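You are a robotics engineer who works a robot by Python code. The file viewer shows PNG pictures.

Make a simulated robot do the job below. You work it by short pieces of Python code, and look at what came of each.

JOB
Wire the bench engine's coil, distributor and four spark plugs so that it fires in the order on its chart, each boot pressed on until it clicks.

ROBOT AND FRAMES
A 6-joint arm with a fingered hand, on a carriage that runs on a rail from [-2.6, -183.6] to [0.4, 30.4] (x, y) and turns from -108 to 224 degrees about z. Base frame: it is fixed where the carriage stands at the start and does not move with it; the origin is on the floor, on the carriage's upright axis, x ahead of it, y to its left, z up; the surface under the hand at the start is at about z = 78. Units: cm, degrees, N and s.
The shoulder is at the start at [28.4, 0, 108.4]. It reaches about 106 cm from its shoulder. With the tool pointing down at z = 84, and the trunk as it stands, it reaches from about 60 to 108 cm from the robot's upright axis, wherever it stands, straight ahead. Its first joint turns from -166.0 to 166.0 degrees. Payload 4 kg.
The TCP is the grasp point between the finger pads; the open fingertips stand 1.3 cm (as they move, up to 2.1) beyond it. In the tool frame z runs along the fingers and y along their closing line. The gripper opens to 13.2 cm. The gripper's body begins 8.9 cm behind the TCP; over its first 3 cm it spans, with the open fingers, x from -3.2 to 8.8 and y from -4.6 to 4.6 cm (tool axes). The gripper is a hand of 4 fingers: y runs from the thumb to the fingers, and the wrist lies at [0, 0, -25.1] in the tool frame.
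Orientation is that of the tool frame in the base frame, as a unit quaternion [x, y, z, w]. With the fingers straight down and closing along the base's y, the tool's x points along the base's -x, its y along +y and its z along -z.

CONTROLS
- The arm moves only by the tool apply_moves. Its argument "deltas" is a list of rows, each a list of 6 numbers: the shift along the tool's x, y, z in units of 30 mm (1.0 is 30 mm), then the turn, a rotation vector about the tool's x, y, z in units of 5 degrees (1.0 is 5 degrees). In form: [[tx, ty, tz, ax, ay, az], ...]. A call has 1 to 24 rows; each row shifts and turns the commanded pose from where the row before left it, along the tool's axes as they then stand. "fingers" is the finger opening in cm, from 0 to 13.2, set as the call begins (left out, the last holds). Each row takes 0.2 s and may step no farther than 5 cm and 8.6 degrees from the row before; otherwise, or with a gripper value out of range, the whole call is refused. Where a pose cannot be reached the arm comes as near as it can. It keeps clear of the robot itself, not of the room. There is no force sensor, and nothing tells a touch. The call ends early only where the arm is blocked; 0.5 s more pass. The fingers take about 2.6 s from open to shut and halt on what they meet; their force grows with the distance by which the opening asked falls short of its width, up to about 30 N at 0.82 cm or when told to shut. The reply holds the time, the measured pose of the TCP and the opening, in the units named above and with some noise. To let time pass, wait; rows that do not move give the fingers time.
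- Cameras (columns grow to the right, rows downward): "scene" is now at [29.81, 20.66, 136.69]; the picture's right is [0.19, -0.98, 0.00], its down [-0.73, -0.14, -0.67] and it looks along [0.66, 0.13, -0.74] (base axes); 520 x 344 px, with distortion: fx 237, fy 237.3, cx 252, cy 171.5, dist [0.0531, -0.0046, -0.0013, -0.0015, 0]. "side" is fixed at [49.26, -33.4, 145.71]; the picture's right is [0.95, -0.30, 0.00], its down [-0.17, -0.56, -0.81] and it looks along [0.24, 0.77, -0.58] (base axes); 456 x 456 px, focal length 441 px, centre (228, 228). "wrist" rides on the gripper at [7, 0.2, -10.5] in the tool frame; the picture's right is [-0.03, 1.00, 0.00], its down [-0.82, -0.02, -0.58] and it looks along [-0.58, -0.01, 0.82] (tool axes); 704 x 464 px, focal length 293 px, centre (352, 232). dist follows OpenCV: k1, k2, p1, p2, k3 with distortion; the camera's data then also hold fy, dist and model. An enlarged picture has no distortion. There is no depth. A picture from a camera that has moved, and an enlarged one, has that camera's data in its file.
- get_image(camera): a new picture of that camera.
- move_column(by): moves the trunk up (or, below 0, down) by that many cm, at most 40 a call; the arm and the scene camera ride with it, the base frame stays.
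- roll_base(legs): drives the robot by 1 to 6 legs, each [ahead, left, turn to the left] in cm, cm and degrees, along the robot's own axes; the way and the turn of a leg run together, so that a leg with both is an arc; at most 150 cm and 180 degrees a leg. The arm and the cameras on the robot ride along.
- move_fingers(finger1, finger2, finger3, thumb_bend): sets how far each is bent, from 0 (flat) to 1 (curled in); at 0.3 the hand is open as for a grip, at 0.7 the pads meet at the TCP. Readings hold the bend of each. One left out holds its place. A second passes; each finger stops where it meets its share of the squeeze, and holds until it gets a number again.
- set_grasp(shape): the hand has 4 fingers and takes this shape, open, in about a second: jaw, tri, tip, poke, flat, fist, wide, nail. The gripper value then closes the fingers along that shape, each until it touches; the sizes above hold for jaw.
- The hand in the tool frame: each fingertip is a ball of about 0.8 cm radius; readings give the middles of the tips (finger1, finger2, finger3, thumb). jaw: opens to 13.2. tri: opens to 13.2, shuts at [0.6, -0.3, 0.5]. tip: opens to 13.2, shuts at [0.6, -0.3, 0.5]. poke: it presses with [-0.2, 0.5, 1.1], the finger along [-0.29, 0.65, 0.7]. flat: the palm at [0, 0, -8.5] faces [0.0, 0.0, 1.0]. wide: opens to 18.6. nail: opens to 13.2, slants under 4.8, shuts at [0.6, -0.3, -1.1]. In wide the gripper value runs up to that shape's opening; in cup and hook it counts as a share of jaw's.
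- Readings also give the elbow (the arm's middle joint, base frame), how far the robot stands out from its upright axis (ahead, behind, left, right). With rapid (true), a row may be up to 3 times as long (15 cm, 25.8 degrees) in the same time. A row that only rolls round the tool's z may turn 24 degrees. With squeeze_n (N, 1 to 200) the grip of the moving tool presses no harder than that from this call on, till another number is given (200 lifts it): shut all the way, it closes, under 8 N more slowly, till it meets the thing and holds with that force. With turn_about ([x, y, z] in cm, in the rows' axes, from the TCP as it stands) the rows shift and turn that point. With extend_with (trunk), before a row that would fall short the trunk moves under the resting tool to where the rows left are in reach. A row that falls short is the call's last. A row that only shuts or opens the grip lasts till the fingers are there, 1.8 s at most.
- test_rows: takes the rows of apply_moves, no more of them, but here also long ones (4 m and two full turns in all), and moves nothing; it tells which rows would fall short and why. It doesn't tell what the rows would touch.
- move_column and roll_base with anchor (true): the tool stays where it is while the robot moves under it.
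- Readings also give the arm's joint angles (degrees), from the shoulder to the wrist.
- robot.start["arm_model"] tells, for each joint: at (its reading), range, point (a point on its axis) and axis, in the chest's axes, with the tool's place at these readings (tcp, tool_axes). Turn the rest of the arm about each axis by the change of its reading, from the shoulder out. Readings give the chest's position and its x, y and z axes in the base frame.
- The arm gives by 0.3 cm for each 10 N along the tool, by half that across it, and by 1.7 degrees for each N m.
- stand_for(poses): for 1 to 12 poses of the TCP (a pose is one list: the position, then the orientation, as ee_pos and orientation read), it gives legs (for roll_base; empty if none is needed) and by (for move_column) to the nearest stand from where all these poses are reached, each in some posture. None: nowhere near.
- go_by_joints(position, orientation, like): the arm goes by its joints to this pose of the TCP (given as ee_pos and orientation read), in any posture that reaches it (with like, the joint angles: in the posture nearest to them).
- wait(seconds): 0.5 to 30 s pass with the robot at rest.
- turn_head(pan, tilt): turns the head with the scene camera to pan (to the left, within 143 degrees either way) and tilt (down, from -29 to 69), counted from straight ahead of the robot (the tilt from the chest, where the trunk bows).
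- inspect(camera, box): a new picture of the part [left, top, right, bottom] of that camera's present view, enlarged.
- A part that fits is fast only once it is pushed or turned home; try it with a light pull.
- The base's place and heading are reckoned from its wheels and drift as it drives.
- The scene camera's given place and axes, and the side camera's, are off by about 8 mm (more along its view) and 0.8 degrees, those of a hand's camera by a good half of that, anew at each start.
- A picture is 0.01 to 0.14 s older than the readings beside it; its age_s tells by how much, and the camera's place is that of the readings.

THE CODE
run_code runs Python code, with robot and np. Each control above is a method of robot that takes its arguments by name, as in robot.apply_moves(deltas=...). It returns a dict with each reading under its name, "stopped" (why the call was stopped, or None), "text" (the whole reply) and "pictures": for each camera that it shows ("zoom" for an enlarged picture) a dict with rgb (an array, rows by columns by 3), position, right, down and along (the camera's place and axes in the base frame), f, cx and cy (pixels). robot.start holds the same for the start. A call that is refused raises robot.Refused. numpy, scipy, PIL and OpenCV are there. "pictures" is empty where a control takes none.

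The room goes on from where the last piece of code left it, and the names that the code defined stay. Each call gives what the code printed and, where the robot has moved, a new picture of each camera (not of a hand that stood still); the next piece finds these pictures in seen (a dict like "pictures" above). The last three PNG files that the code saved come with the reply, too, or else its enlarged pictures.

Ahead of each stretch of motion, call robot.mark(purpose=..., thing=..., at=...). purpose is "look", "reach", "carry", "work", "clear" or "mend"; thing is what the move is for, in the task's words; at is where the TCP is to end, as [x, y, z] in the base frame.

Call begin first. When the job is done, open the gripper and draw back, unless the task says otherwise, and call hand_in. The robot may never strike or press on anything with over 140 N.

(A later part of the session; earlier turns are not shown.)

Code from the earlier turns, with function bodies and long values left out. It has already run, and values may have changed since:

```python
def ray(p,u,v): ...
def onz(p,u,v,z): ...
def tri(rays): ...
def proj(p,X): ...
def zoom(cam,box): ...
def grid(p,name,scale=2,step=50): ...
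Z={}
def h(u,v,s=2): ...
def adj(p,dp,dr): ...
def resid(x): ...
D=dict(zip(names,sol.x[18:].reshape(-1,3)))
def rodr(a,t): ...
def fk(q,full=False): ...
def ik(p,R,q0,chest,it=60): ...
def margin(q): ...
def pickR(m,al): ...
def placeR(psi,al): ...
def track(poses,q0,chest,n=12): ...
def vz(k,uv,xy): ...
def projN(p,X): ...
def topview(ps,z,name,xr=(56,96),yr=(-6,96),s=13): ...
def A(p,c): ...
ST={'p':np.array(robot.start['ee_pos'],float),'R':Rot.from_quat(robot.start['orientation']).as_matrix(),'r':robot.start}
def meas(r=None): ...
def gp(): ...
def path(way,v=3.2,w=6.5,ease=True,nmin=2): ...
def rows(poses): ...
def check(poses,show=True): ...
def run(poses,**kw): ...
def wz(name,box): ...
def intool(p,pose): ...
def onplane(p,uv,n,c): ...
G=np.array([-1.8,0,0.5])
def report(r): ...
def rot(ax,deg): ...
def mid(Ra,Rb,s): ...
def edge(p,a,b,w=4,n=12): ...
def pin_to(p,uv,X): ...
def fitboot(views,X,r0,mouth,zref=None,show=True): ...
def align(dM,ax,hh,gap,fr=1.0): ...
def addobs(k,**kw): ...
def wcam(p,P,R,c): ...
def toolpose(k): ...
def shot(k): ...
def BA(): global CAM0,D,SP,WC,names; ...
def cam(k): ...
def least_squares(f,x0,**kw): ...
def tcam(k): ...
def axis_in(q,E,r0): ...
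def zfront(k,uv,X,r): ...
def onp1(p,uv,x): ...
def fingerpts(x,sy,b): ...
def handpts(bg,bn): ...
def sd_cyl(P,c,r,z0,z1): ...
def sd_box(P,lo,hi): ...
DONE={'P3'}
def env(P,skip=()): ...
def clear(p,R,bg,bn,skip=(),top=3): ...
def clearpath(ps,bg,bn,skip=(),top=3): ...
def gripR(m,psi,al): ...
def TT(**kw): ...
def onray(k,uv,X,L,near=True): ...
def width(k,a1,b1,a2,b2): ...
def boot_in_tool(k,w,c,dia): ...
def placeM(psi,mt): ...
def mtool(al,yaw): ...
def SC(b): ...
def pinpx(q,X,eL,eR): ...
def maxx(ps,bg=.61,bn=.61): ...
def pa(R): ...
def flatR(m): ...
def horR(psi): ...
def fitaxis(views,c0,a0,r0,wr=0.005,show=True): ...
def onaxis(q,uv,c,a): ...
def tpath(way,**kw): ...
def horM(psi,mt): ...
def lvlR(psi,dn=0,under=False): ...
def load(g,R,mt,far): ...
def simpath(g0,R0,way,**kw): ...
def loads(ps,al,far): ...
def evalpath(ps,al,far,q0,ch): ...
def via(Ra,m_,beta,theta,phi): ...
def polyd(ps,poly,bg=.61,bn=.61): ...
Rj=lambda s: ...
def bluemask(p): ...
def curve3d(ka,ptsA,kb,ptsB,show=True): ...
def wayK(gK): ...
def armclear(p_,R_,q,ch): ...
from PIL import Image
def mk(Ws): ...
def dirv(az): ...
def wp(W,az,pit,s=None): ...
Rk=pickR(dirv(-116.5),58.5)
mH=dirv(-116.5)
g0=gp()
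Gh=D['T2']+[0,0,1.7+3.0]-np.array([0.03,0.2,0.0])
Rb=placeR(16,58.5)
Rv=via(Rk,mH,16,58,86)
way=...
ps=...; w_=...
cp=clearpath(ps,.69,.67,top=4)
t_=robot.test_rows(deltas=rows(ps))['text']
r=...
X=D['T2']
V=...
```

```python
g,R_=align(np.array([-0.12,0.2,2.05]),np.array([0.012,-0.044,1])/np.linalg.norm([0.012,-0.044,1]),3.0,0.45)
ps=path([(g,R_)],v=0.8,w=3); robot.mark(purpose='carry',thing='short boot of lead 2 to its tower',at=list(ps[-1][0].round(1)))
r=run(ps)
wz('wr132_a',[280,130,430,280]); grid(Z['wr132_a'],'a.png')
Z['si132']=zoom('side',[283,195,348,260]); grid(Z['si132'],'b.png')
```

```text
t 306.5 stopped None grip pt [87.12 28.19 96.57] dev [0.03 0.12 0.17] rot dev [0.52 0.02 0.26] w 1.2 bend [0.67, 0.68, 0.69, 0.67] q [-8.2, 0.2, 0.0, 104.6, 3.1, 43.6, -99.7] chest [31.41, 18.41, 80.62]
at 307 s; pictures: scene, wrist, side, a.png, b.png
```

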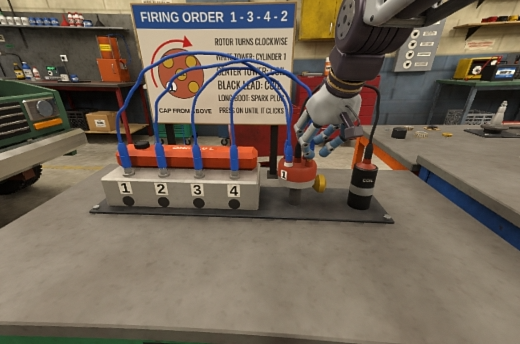

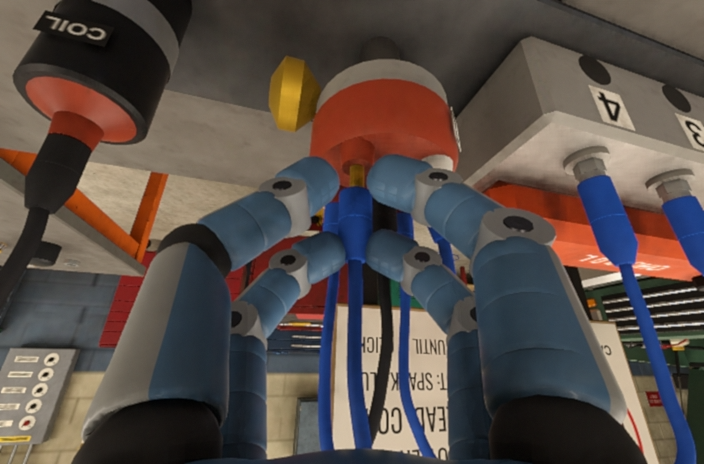

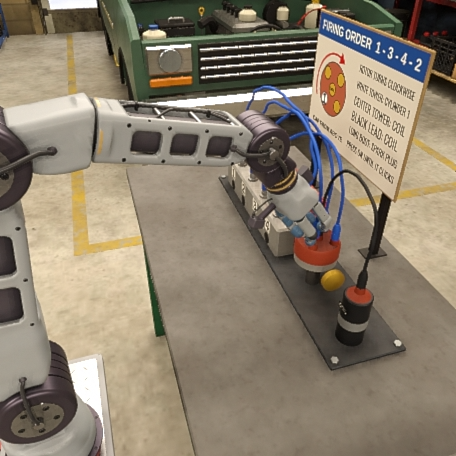

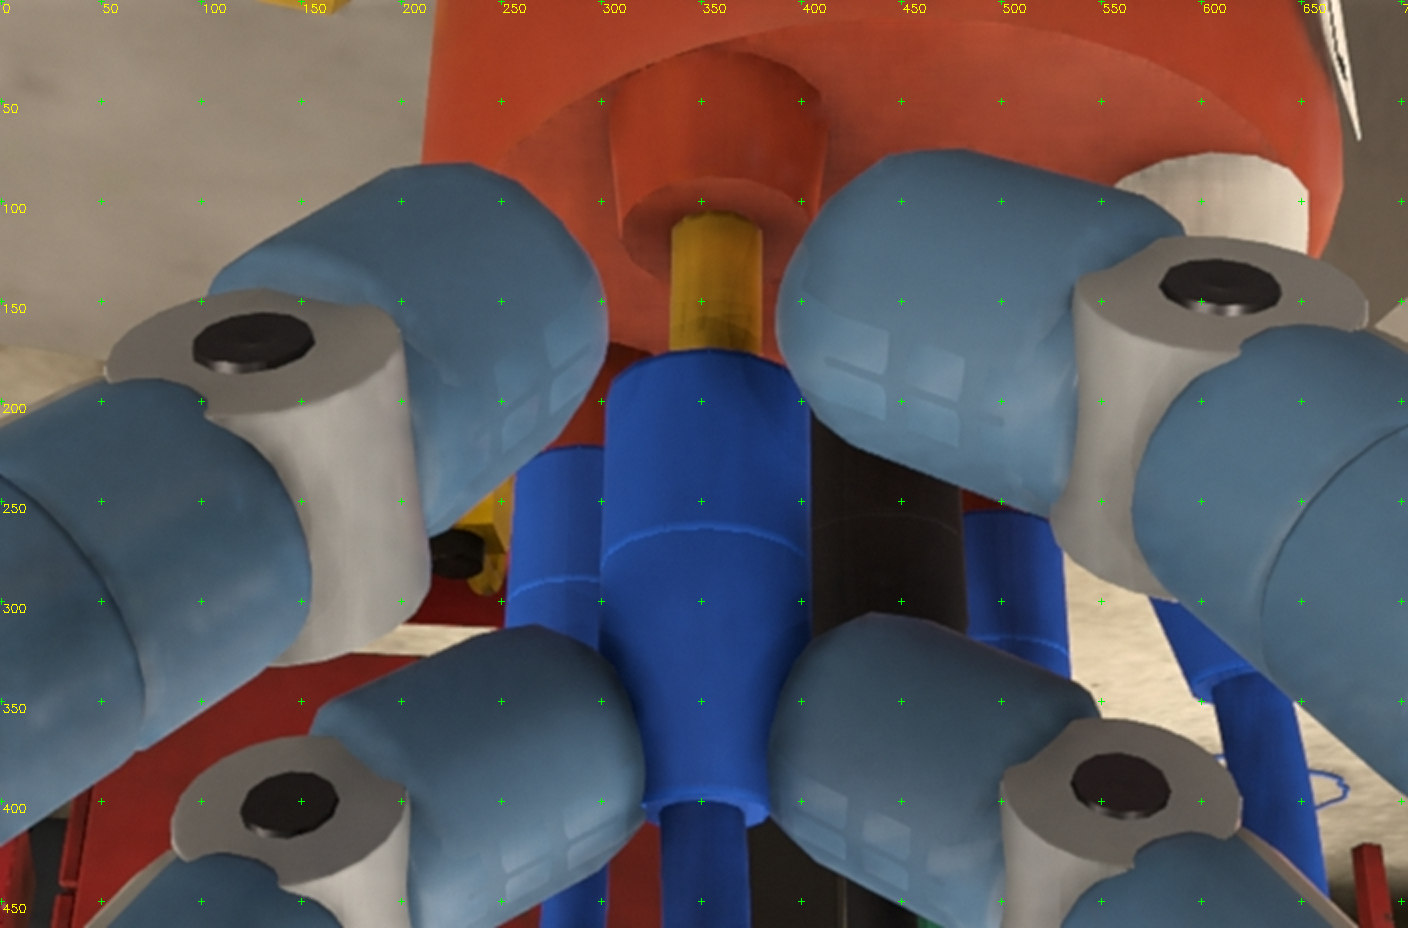

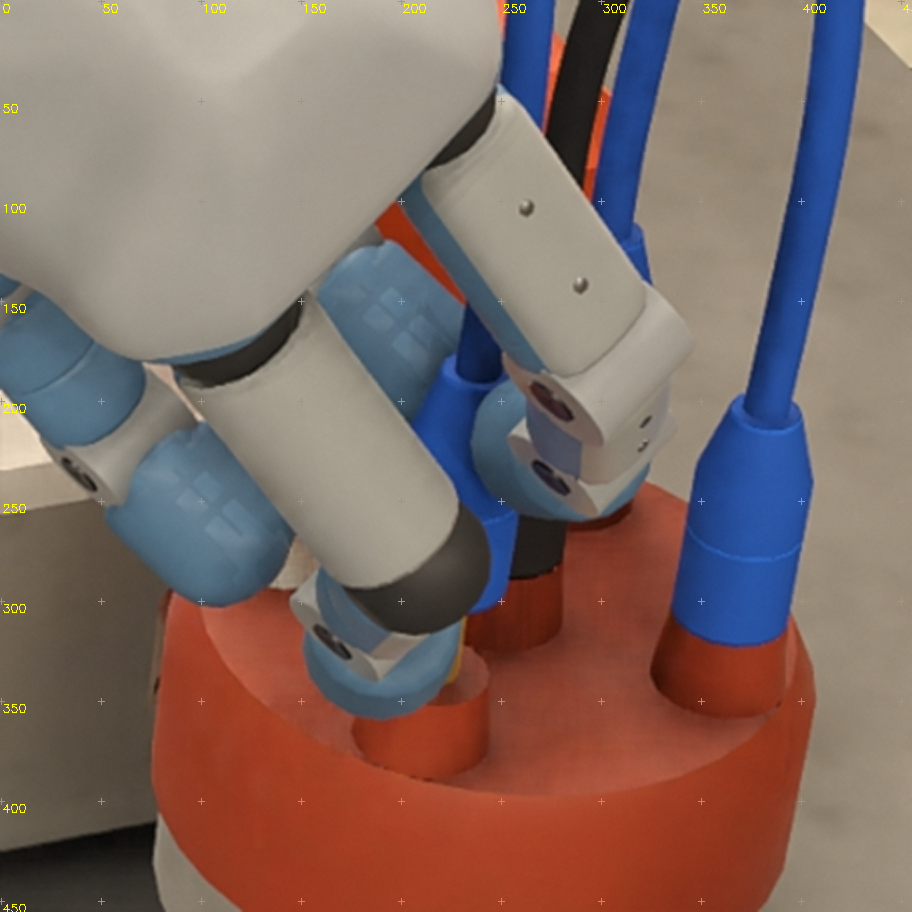

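```python
cw=cam('wr132_a'); pp=pinpx(cw,X,((671,245),(669,335)),((762,245),(762,335))); print(pp)
V=[(cw,pp,[((607,410),(599,625),-1),((810,430),(810,620),1)]),
   (cam('si132'),(444,587),[((516,525),(509,575),1)])]
dM,ax=fitboot(V,X,0.85,(0,(709,408)))
fitboot(V[:1],X,0.85,(0,(709,408)))
```

```text
(np.float64(714.7605873867012), np.float64(390.2298983727935))
cam shift [-0.03  0.12 -0.  ]
cam shift [-0.03  0.02 -0.  ]
rms 0.007 r 0.849 mouth - pin [-0.03 -0.07  0.2 ] tilt (top toward x,y) deg [1.3 0.9]
cam shift [-0.03  0.12 -0.  ]
rms 0.008 r 0.85 mouth - pin [-0.02 -0.07  0.19] tilt (top toward x,y) deg [2.  1.1]
at 307 s; pictures: none, as the robot has not moved
```

```python
g0=gp(); c_=np.array([0.02,0.05,0]); R_=ST['R']
ps=[(g0+c_+[0,0,dz]-R_@G,R_) for dz in (-0.15,-0.45,-0.8)]
robot.mark(purpose='work',thing='short boot of lead 2 onto its tower',at=list(ps[-1][0].round(1)))
r=run(ps); print(r['fingertips'])
wz('wr133_a',[280,130,430,280]); grid(Z['wr133_a'],'a.png',scale=1)
```

```text
t 307.5 stopped None grip pt [87.09 28.26 95.77] dev [-0.02  0.14  0.17] rot dev [ 0.59 -0.23  0.16] w 1.2 bend [0.67, 0.68, 0.69, 0.67] q [-8.2, 0.3, 0.0, 105.6, 3.2, 42.4, -99.8] chest [31.4, 18.41, 80.63]
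[[1.77, 1.37, 0.48], [-1.79, 1.22, 0.48], [-1.83, -1.08, 0.42], [1.9, -1.32, 0.47]]
at 308 s; pictures: scene, wrist, side, a.png
```

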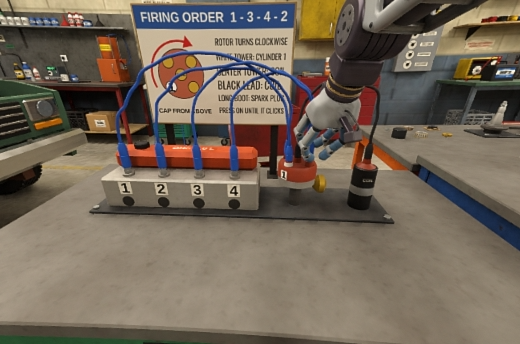

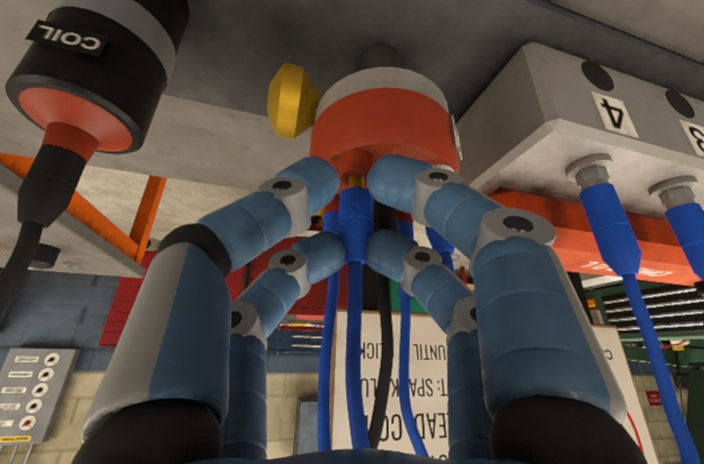

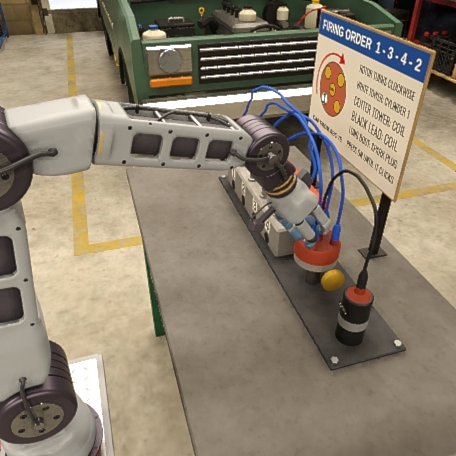

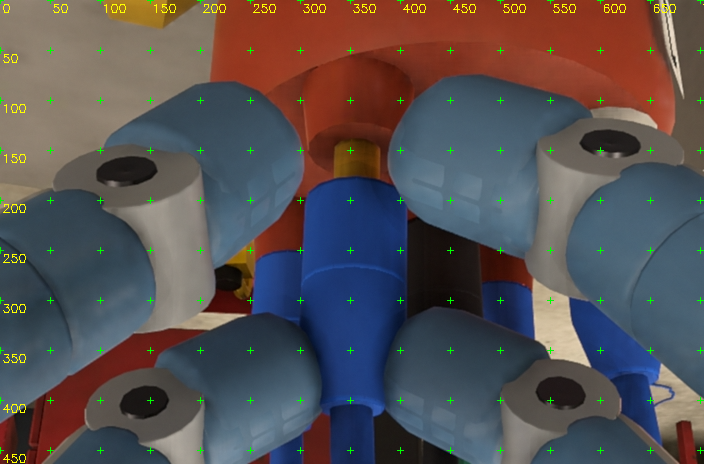

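```python
g1=gp()
ps=[(g1+[0.02,0,dz]-R_@G,R_) for dz in (-0.4,-0.8,-1.2,-1.55,-1.85,-2.1,-2.1)]
robot.mark(purpose='work',thing='short boot of lead 2 onto its tower',at=list(ps[-1][0].round(1)))
r=run(ps); print(r['fingertips'])
wz('wr134_a',[280,130,430,280]); grid(Z['wr134_a'],'a.png')
Z['si134']=zoom('side',[283,195,348,260]); grid(Z['si134'],'b.png')
Z['sc134']=zoom('scene',[270,125,335,180]); grid(Z['sc134'],'c.png')
```

```text
t 309.0 stopped None grip pt [87.17 28.25 94.51] dev [0.05 0.13 0.98] rot dev [ 0.83 -1.14  0.21] w 1.2 bend [0.67, 0.69, 0.69, 0.67] q [-8.3, 0.3, 0.0, 107.9, 3.3, 39.1, -99.9] chest [31.37, 18.4, 80.65]
[[1.77, 1.37, 0.48], [-1.75, 1.13, 0.32], [-1.79, -1.08, 0.29], [1.9, -1.32, 0.47]]
at 309 s; pictures: scene, wrist, side, a.png, b.png, c.png
```

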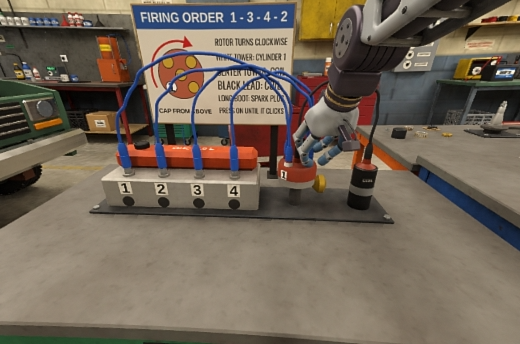

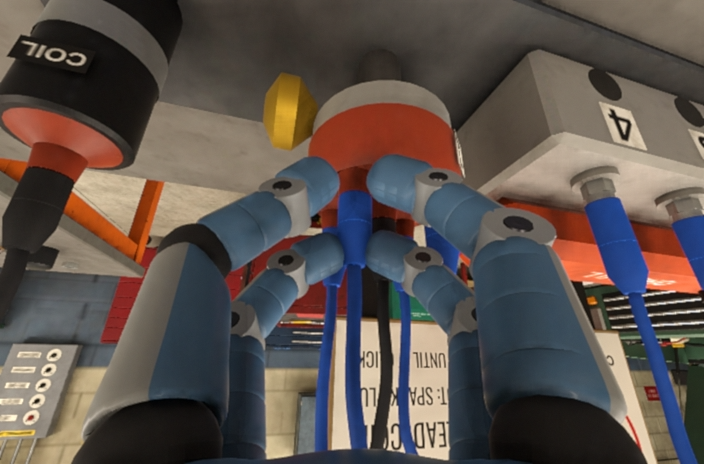

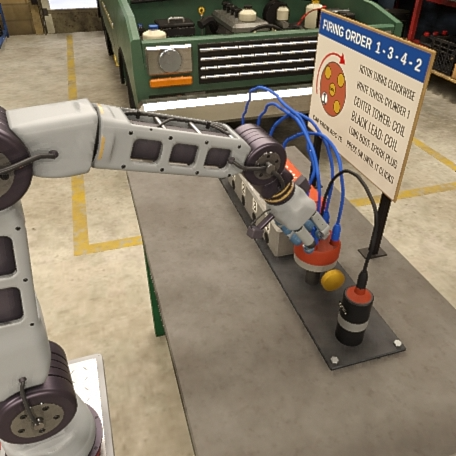

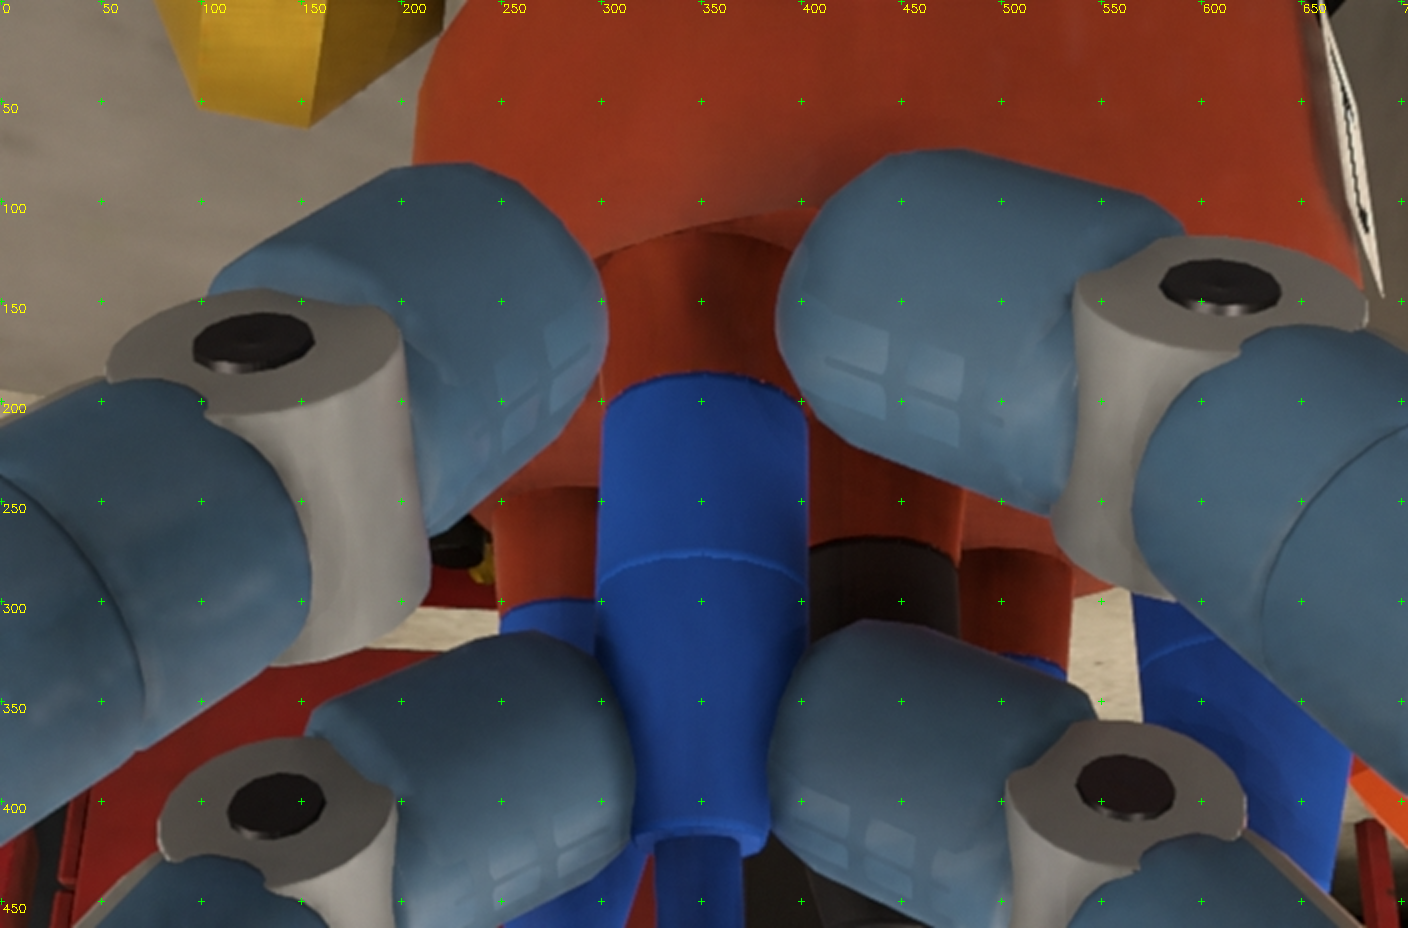

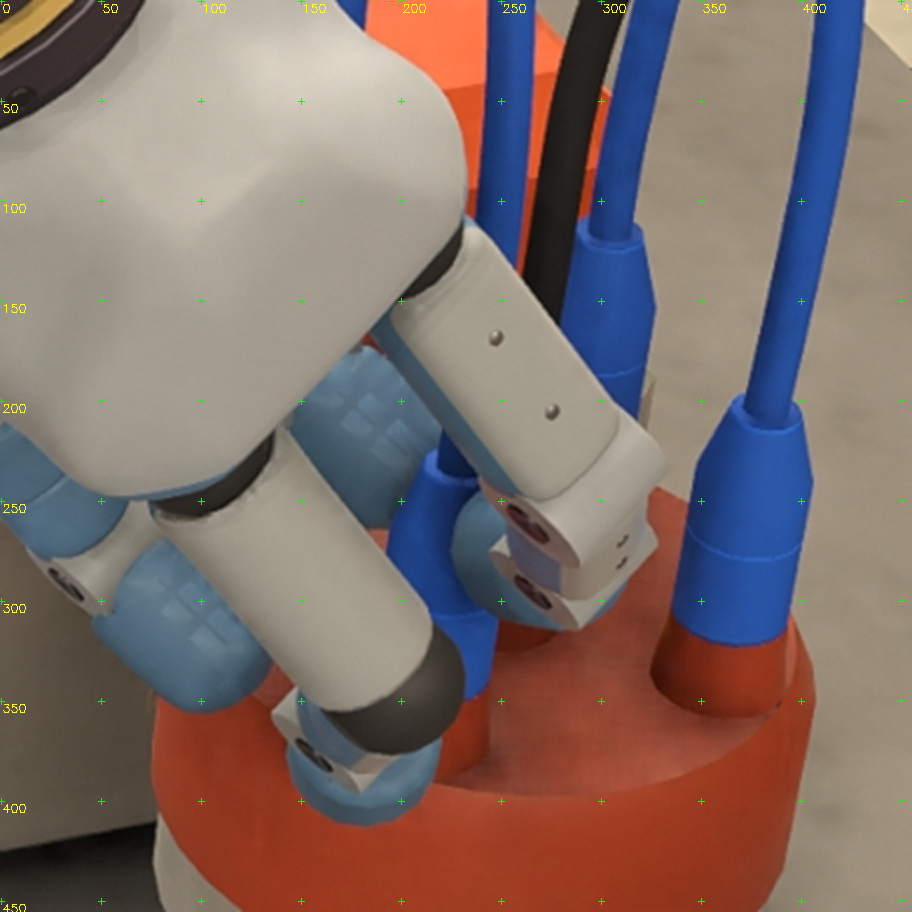

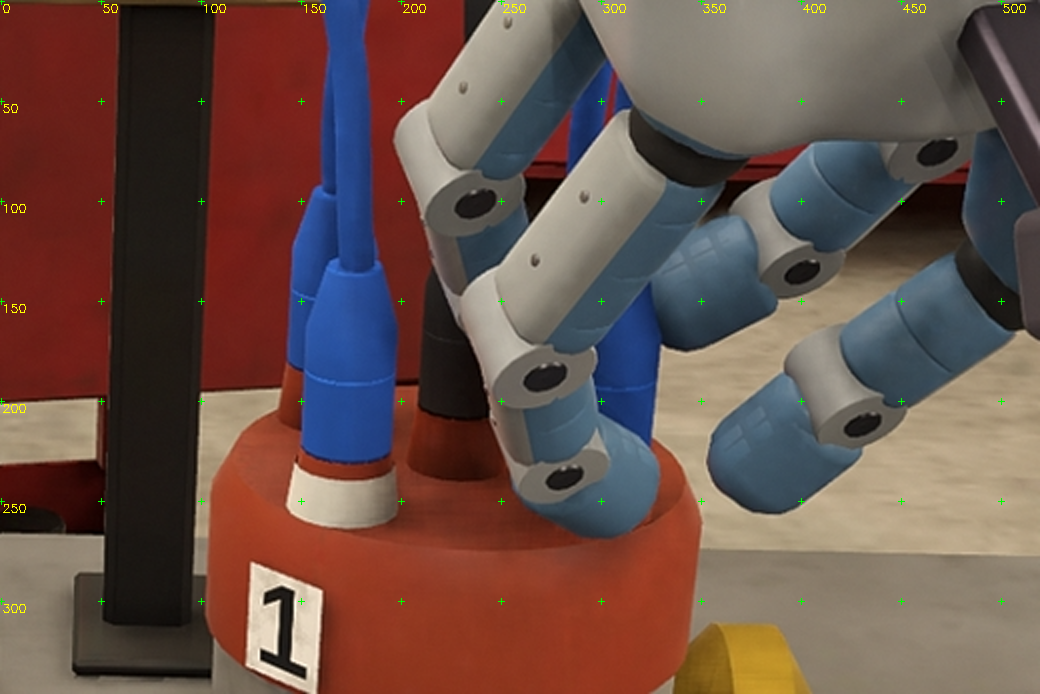

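```python
g2=gp()
ps=[(g2+[0,0,dz]-R_@G,R_) for dz in (0.5,0.95,1.3,1.6,1.6)]
robot.mark(purpose='work',thing='light pull on the short boot of lead 2',at=list(ps[-1][0].round(1)))
r=run(ps); print(r['fingertips'])
wz('wr135_a',[280,130,430,280]); grid(Z['wr135_a'],'a.png')
Z['si135']=zoom('side',[283,195,348,260]); grid(Z['si135'],'b.png')
```

```text
t 310.2 stopped None grip pt [87.15 28.17 95.06] dev [ 0.02  0.05 -0.03] rot dev [0.49 0.24 0.26] w 1.2 bend [0.67, 0.68, 0.69, 0.67] q [-8.2, 0.6, 0.0, 106.3, 3.2, 41.7, -99.9] chest [31.42, 18.41, 80.61]
[[1.77, 1.37, 0.48], [-1.78, 1.23, 0.48], [-1.81, -0.98, 0.42], [1.9, -1.32, 0.47]]
at 310 s; pictures: scene, wrist, side, a.png, b.png
```

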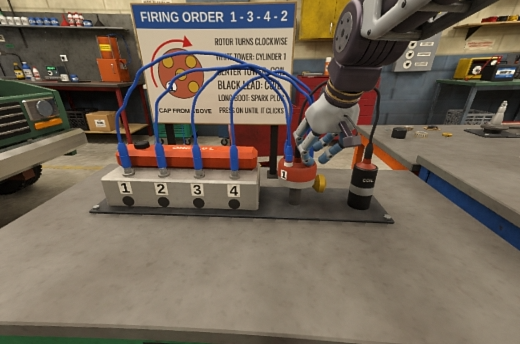

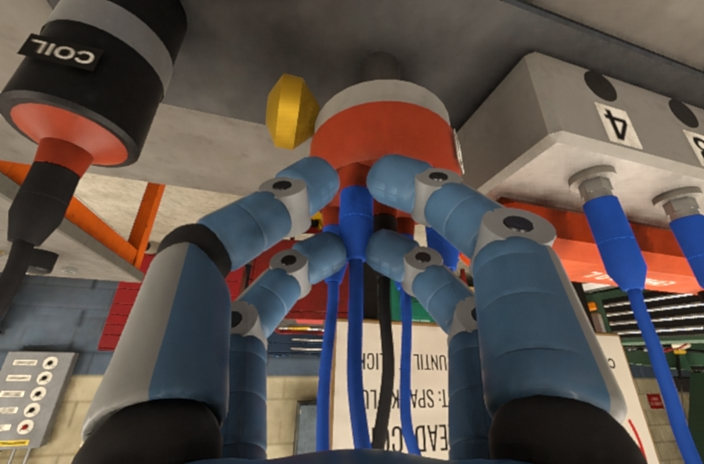

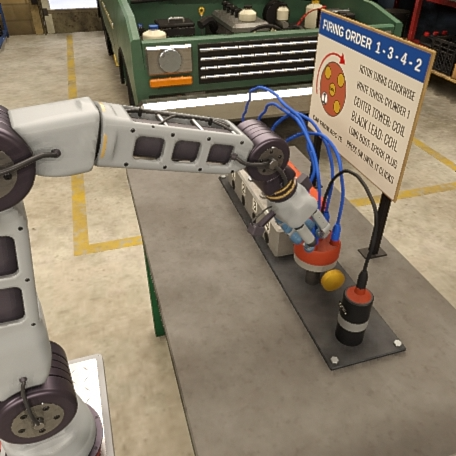

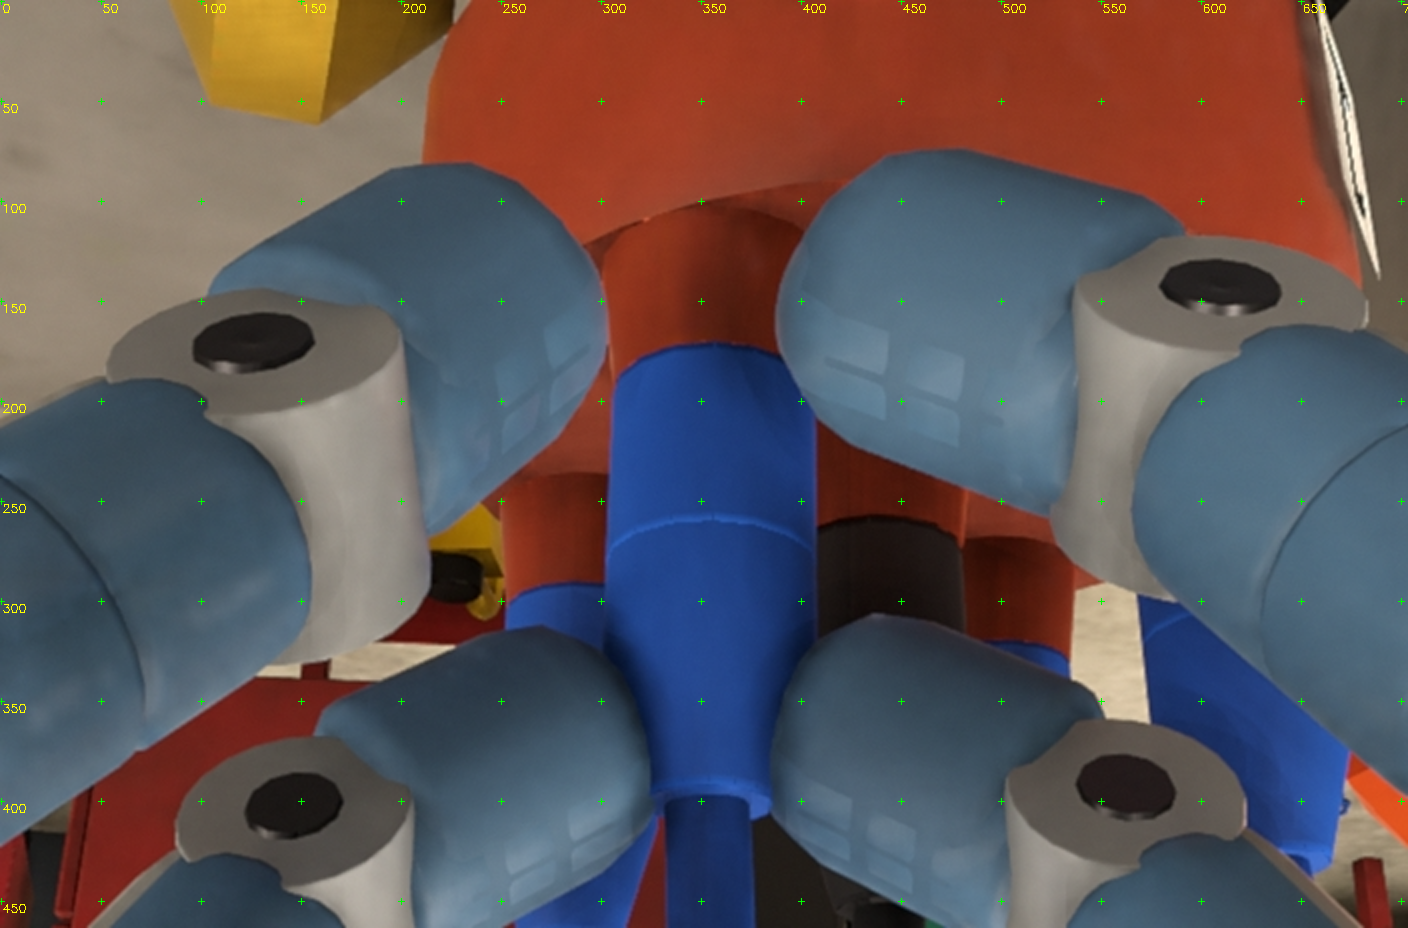

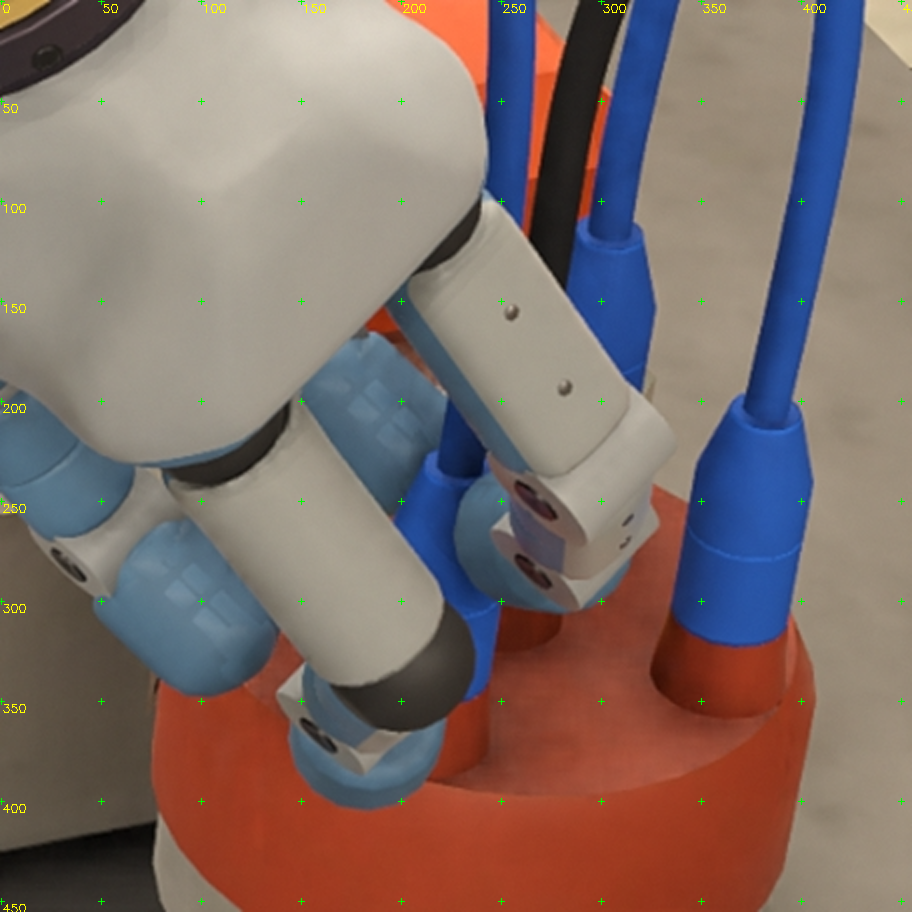

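```python
R0=ST['R']; g0=gp(); d0=dirv(16)
ps1=path([(g0-6.0*d0+[0,0,0.7],R0)],v=2.2,ease=False); 
print(clearpath(ps1,.625,.625,skip=('T2',),top=3))
robot.mark(purpose='clear',thing='short boot of lead 2',at=list((g0-17*d0+[0,0,5]-R0@G).round(1)))
r=robot.apply_moves(deltas=[[0]*6],fingers=2.4); report(r)
ps=path([(g0-5.0*d0+[0,0,0.6],R0),(g0-16*d0+[0,0,5],R0)],v=2.6)
k=next(i for i,(p_,R_) in enumerate(ps) if (g0-(p_+R_@G))@d0>6.5)+1
o=check(ps); t_=robot.test_rows(deltas=rows(ps))['text']; print(k,len(ps),t_[:100],clearpath(ps[k-1:],.3,.3,top=2))
r=run(ps[:k]); r=run(ps[k:],fingers=13.2)
r=robot.wait(seconds=2); report(r); DONE.add('T2')
Z['sc136']=zoom('scene',[100,110,260,220]); grid(Z['sc136'],'a.png')
Z['si136']=zoom('side',[285,195,380,305]); grid(Z['si136'],'b.png')
Z['sc137']=zoom('scene',[100,30,400,230]); grid(Z['sc137'],'c.png')
```

```text
[((2.63, 0), ('grip', 'T1')), ((3.02, 0), ('grip', 'T1c')), ((3.21, 0), ('free', 'cap'))]
t 311.6 stopped None grip pt [87.08 28.23 95.25] dev [-0.05  0.11  0.15] rot dev [0.52 0.02 0.26] w 2.35 bend [0.63, 0.63, 0.63, 0.63] q [-8.2, 0.5, 0.0, 106.2, 3.2, 41.7, -99.9] chest [31.41, 18.41, 80.62]
n 9 end q [  -5.  -22.  119.    5.   52. -104.] err 0.0 max dq 3.2 margin 28.0 min|J5| 42.0
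4 9 every row is in reach
fingertips at the last pose, as now bent (base frame): [[68.3, 24.8, 98.1], [7 [((6.89, 0), ('grip', 'CO')), ((7.19, 0), ('grip', 'T1'))]
t 312.8 stopped None grip pt [80.22 26.34 96.26] dev [-0.06  0.18  0.1 ] rot dev [ 0.54 -0.12  0.27] w 2.36 bend [0.63, 0.63, 0.63, 0.63] q [-6.8, -9.3, 0.0, 114.6, 4.2, 43.1, -101.7] chest [31.41, 18.41, 80.62]
t 314.3 stopped None grip pt [ 71.88  23.74 100.1 ] dev [0.13 0.03 0.  ] rot dev [0.52 0.02 0.26] w 9.76 bend [0.39, 0.39, 0.39, 0.43] q [-3.4, -21.6, 0.0, 118.7, 5.9, 51.7, -105.3] chest [31.41, 18.41, 80.62]
t 316.5 stopped None grip pt [ 71.9   23.75 100.09] dev [ 0.15  0.04 -0.01] rot dev [0.52 0.02 0.26] w 13.16 bend [0.3, 0.3, 0.3, 0.3] q [-3.5, -21.6, 0.0, 118.7, 5.9, 51.7, -105.2] chest [31.41, 18.41, 80.62]
at 317 s; pictures: scene, wrist, side, a.png, b.png, c.png
```

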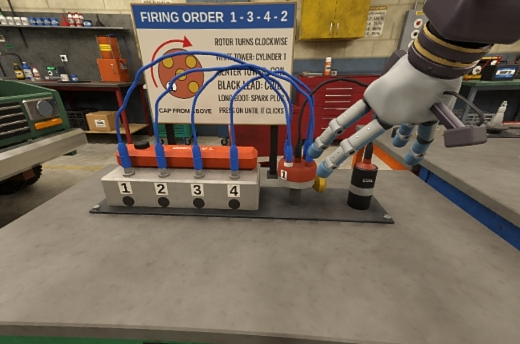

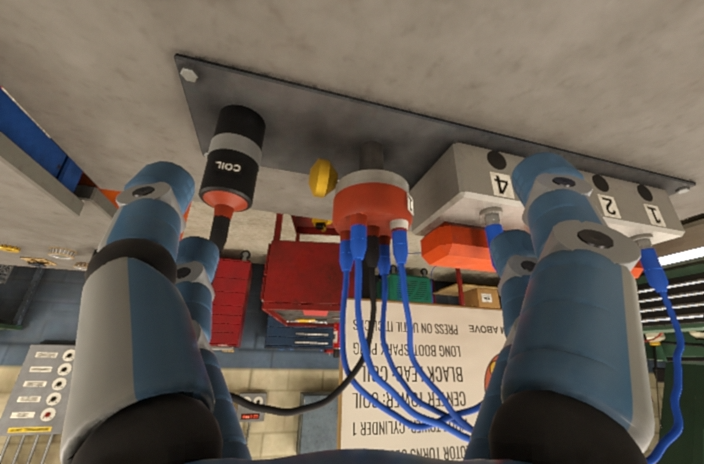

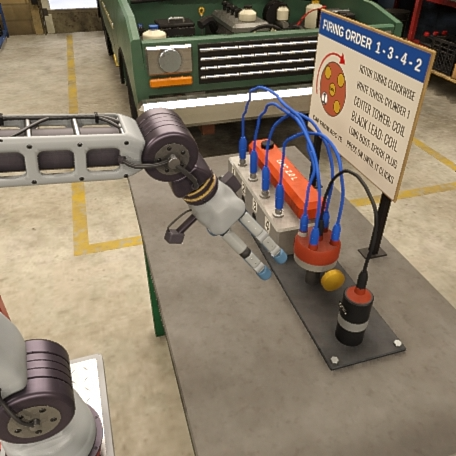

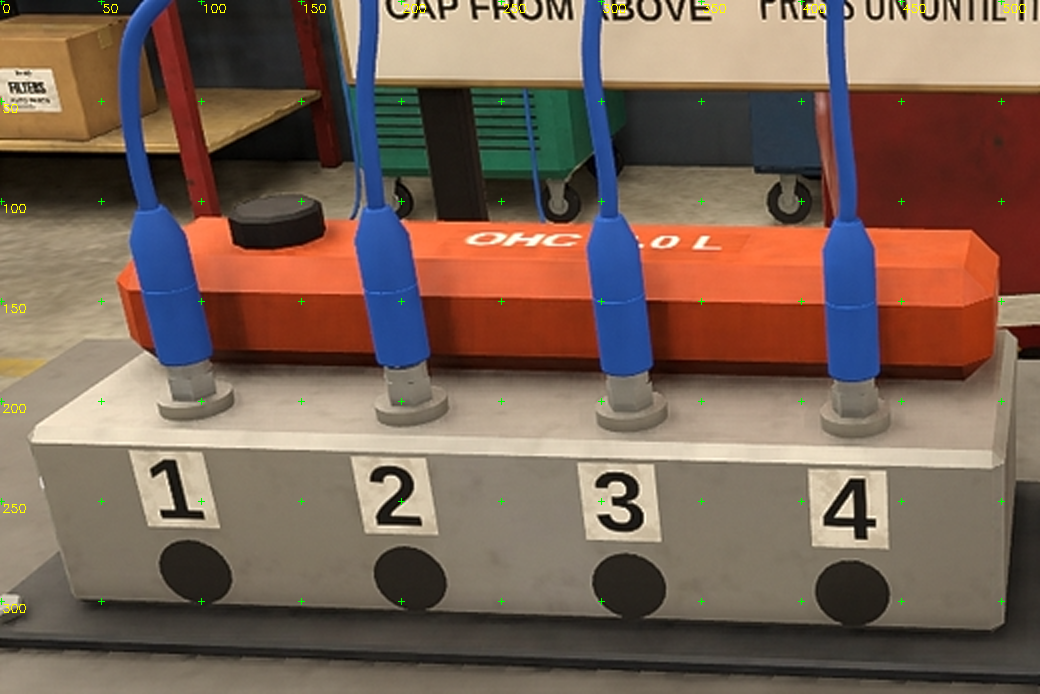

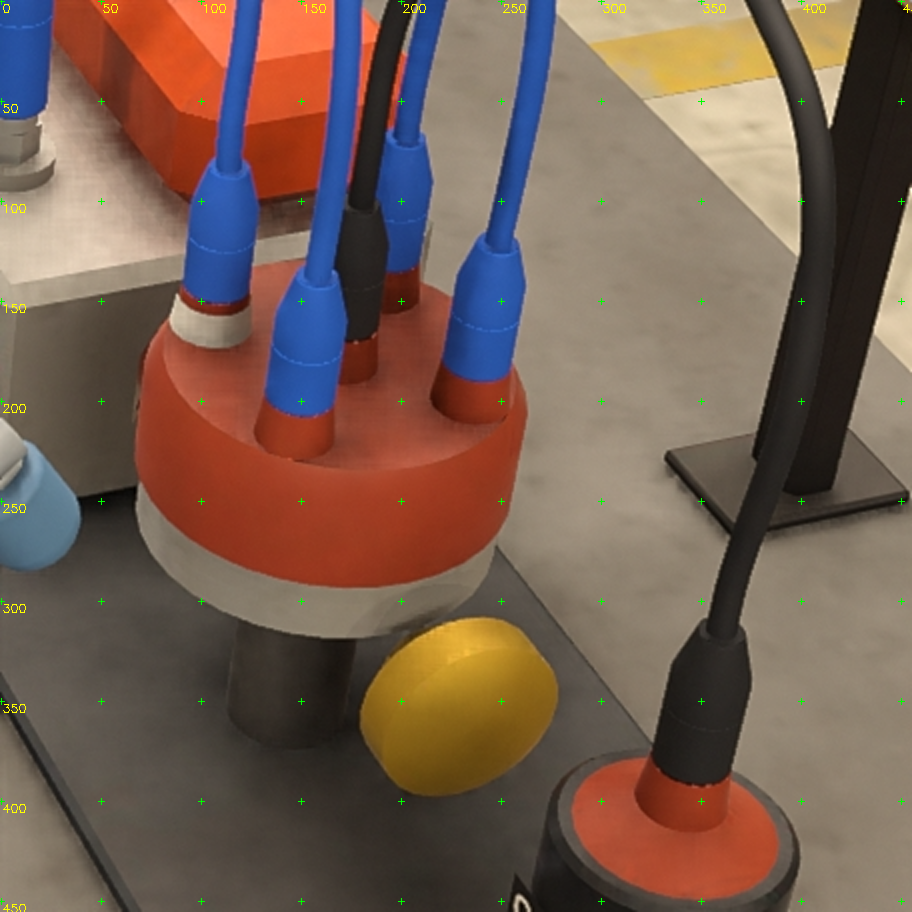

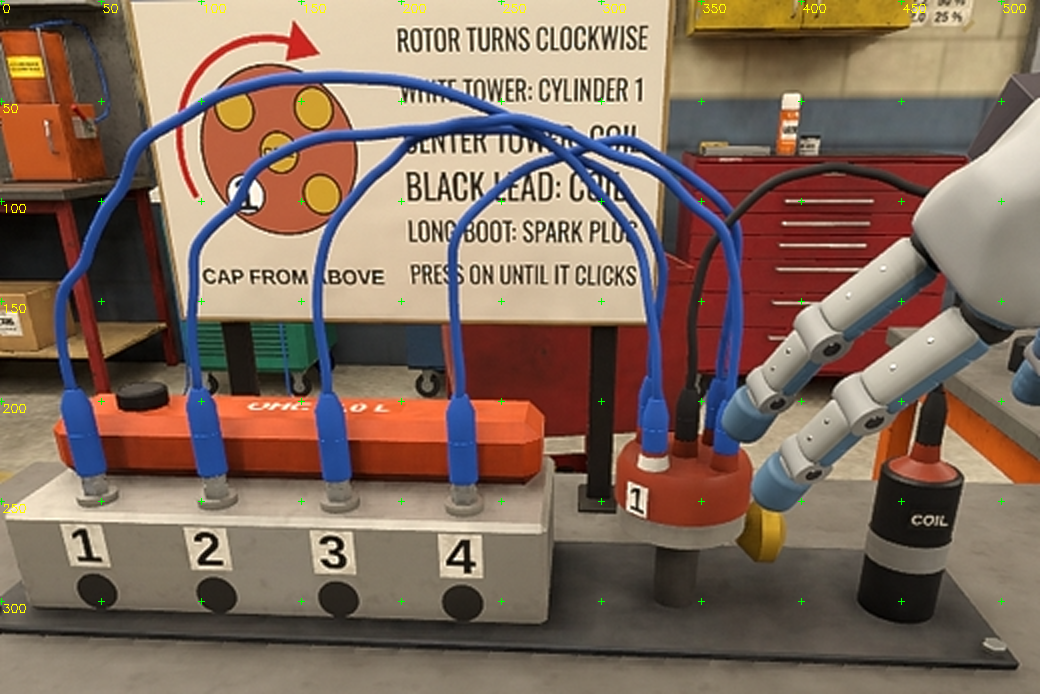

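```python
Z['si138']=zoom('side',[225,75,385,260]); Image.fromarray(Z['si138']['rgb']).resize((912,912),Image.LANCZOS).save('a.png')
Z['si139']=zoom('side',[222,130,312,222]); Image.fromarray(Z['si139']['rgb']).resize((912,912),Image.LANCZOS).save('b.png')
wz('wr140_a',[315,195,430,290]); Image.fromarray(Z['wr140_a']['rgb'][::-1,::-1]).save('c.png')
p,R=meas(); print(clear(p,R,.3,.3,top=2))
```

```text
[(14.35, 'grip', 'COc'), (14.75, 'grip', 'CO')]
at 317 s; pictures: a.png, b.png, c.png
```

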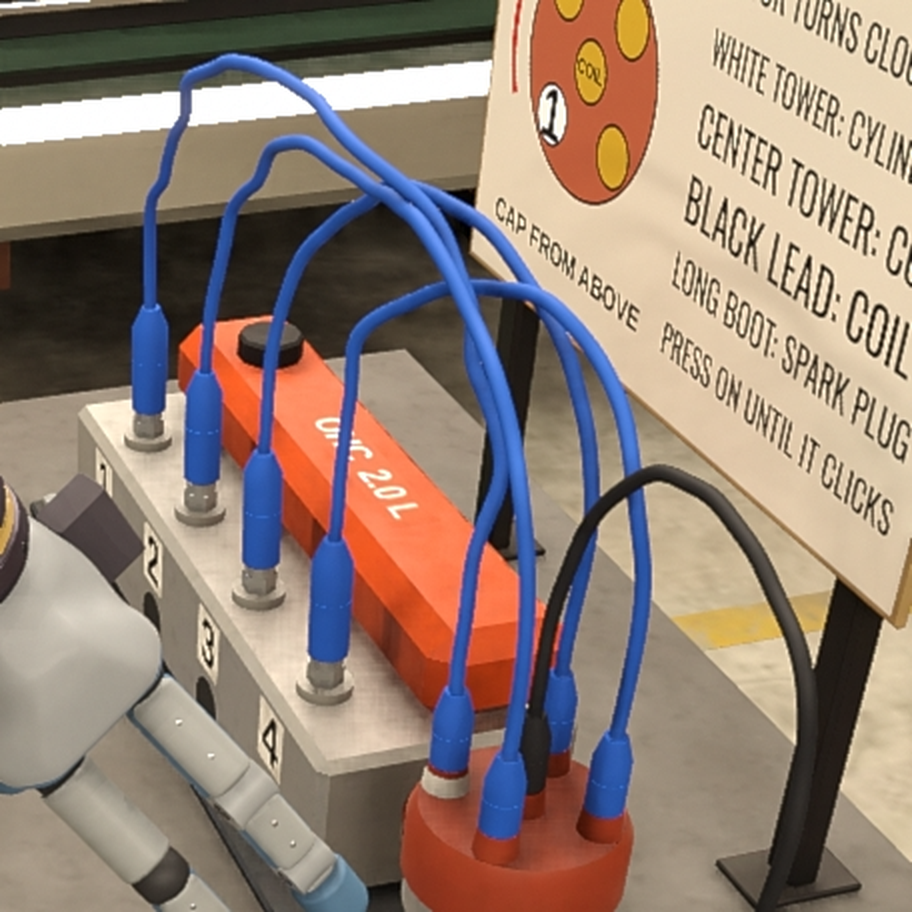

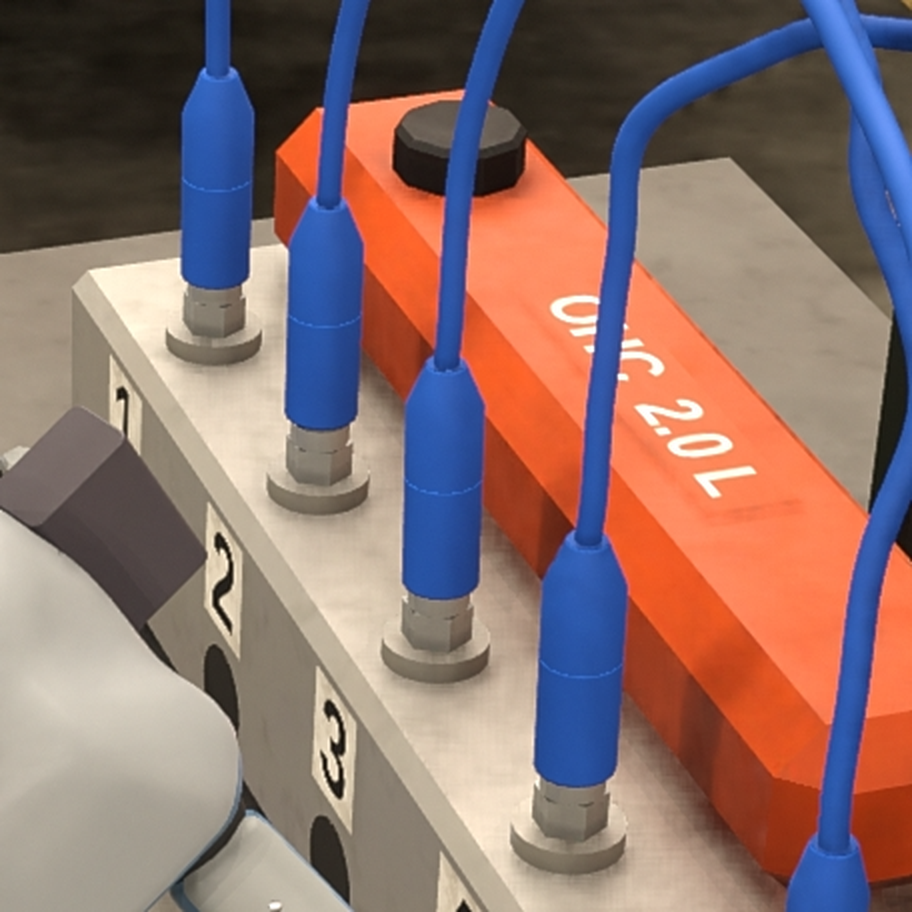

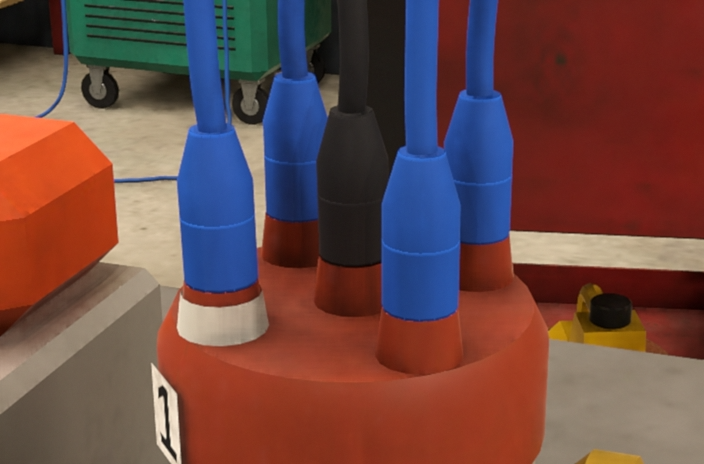

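Request:
hand_in()

```text
Handed in.
```

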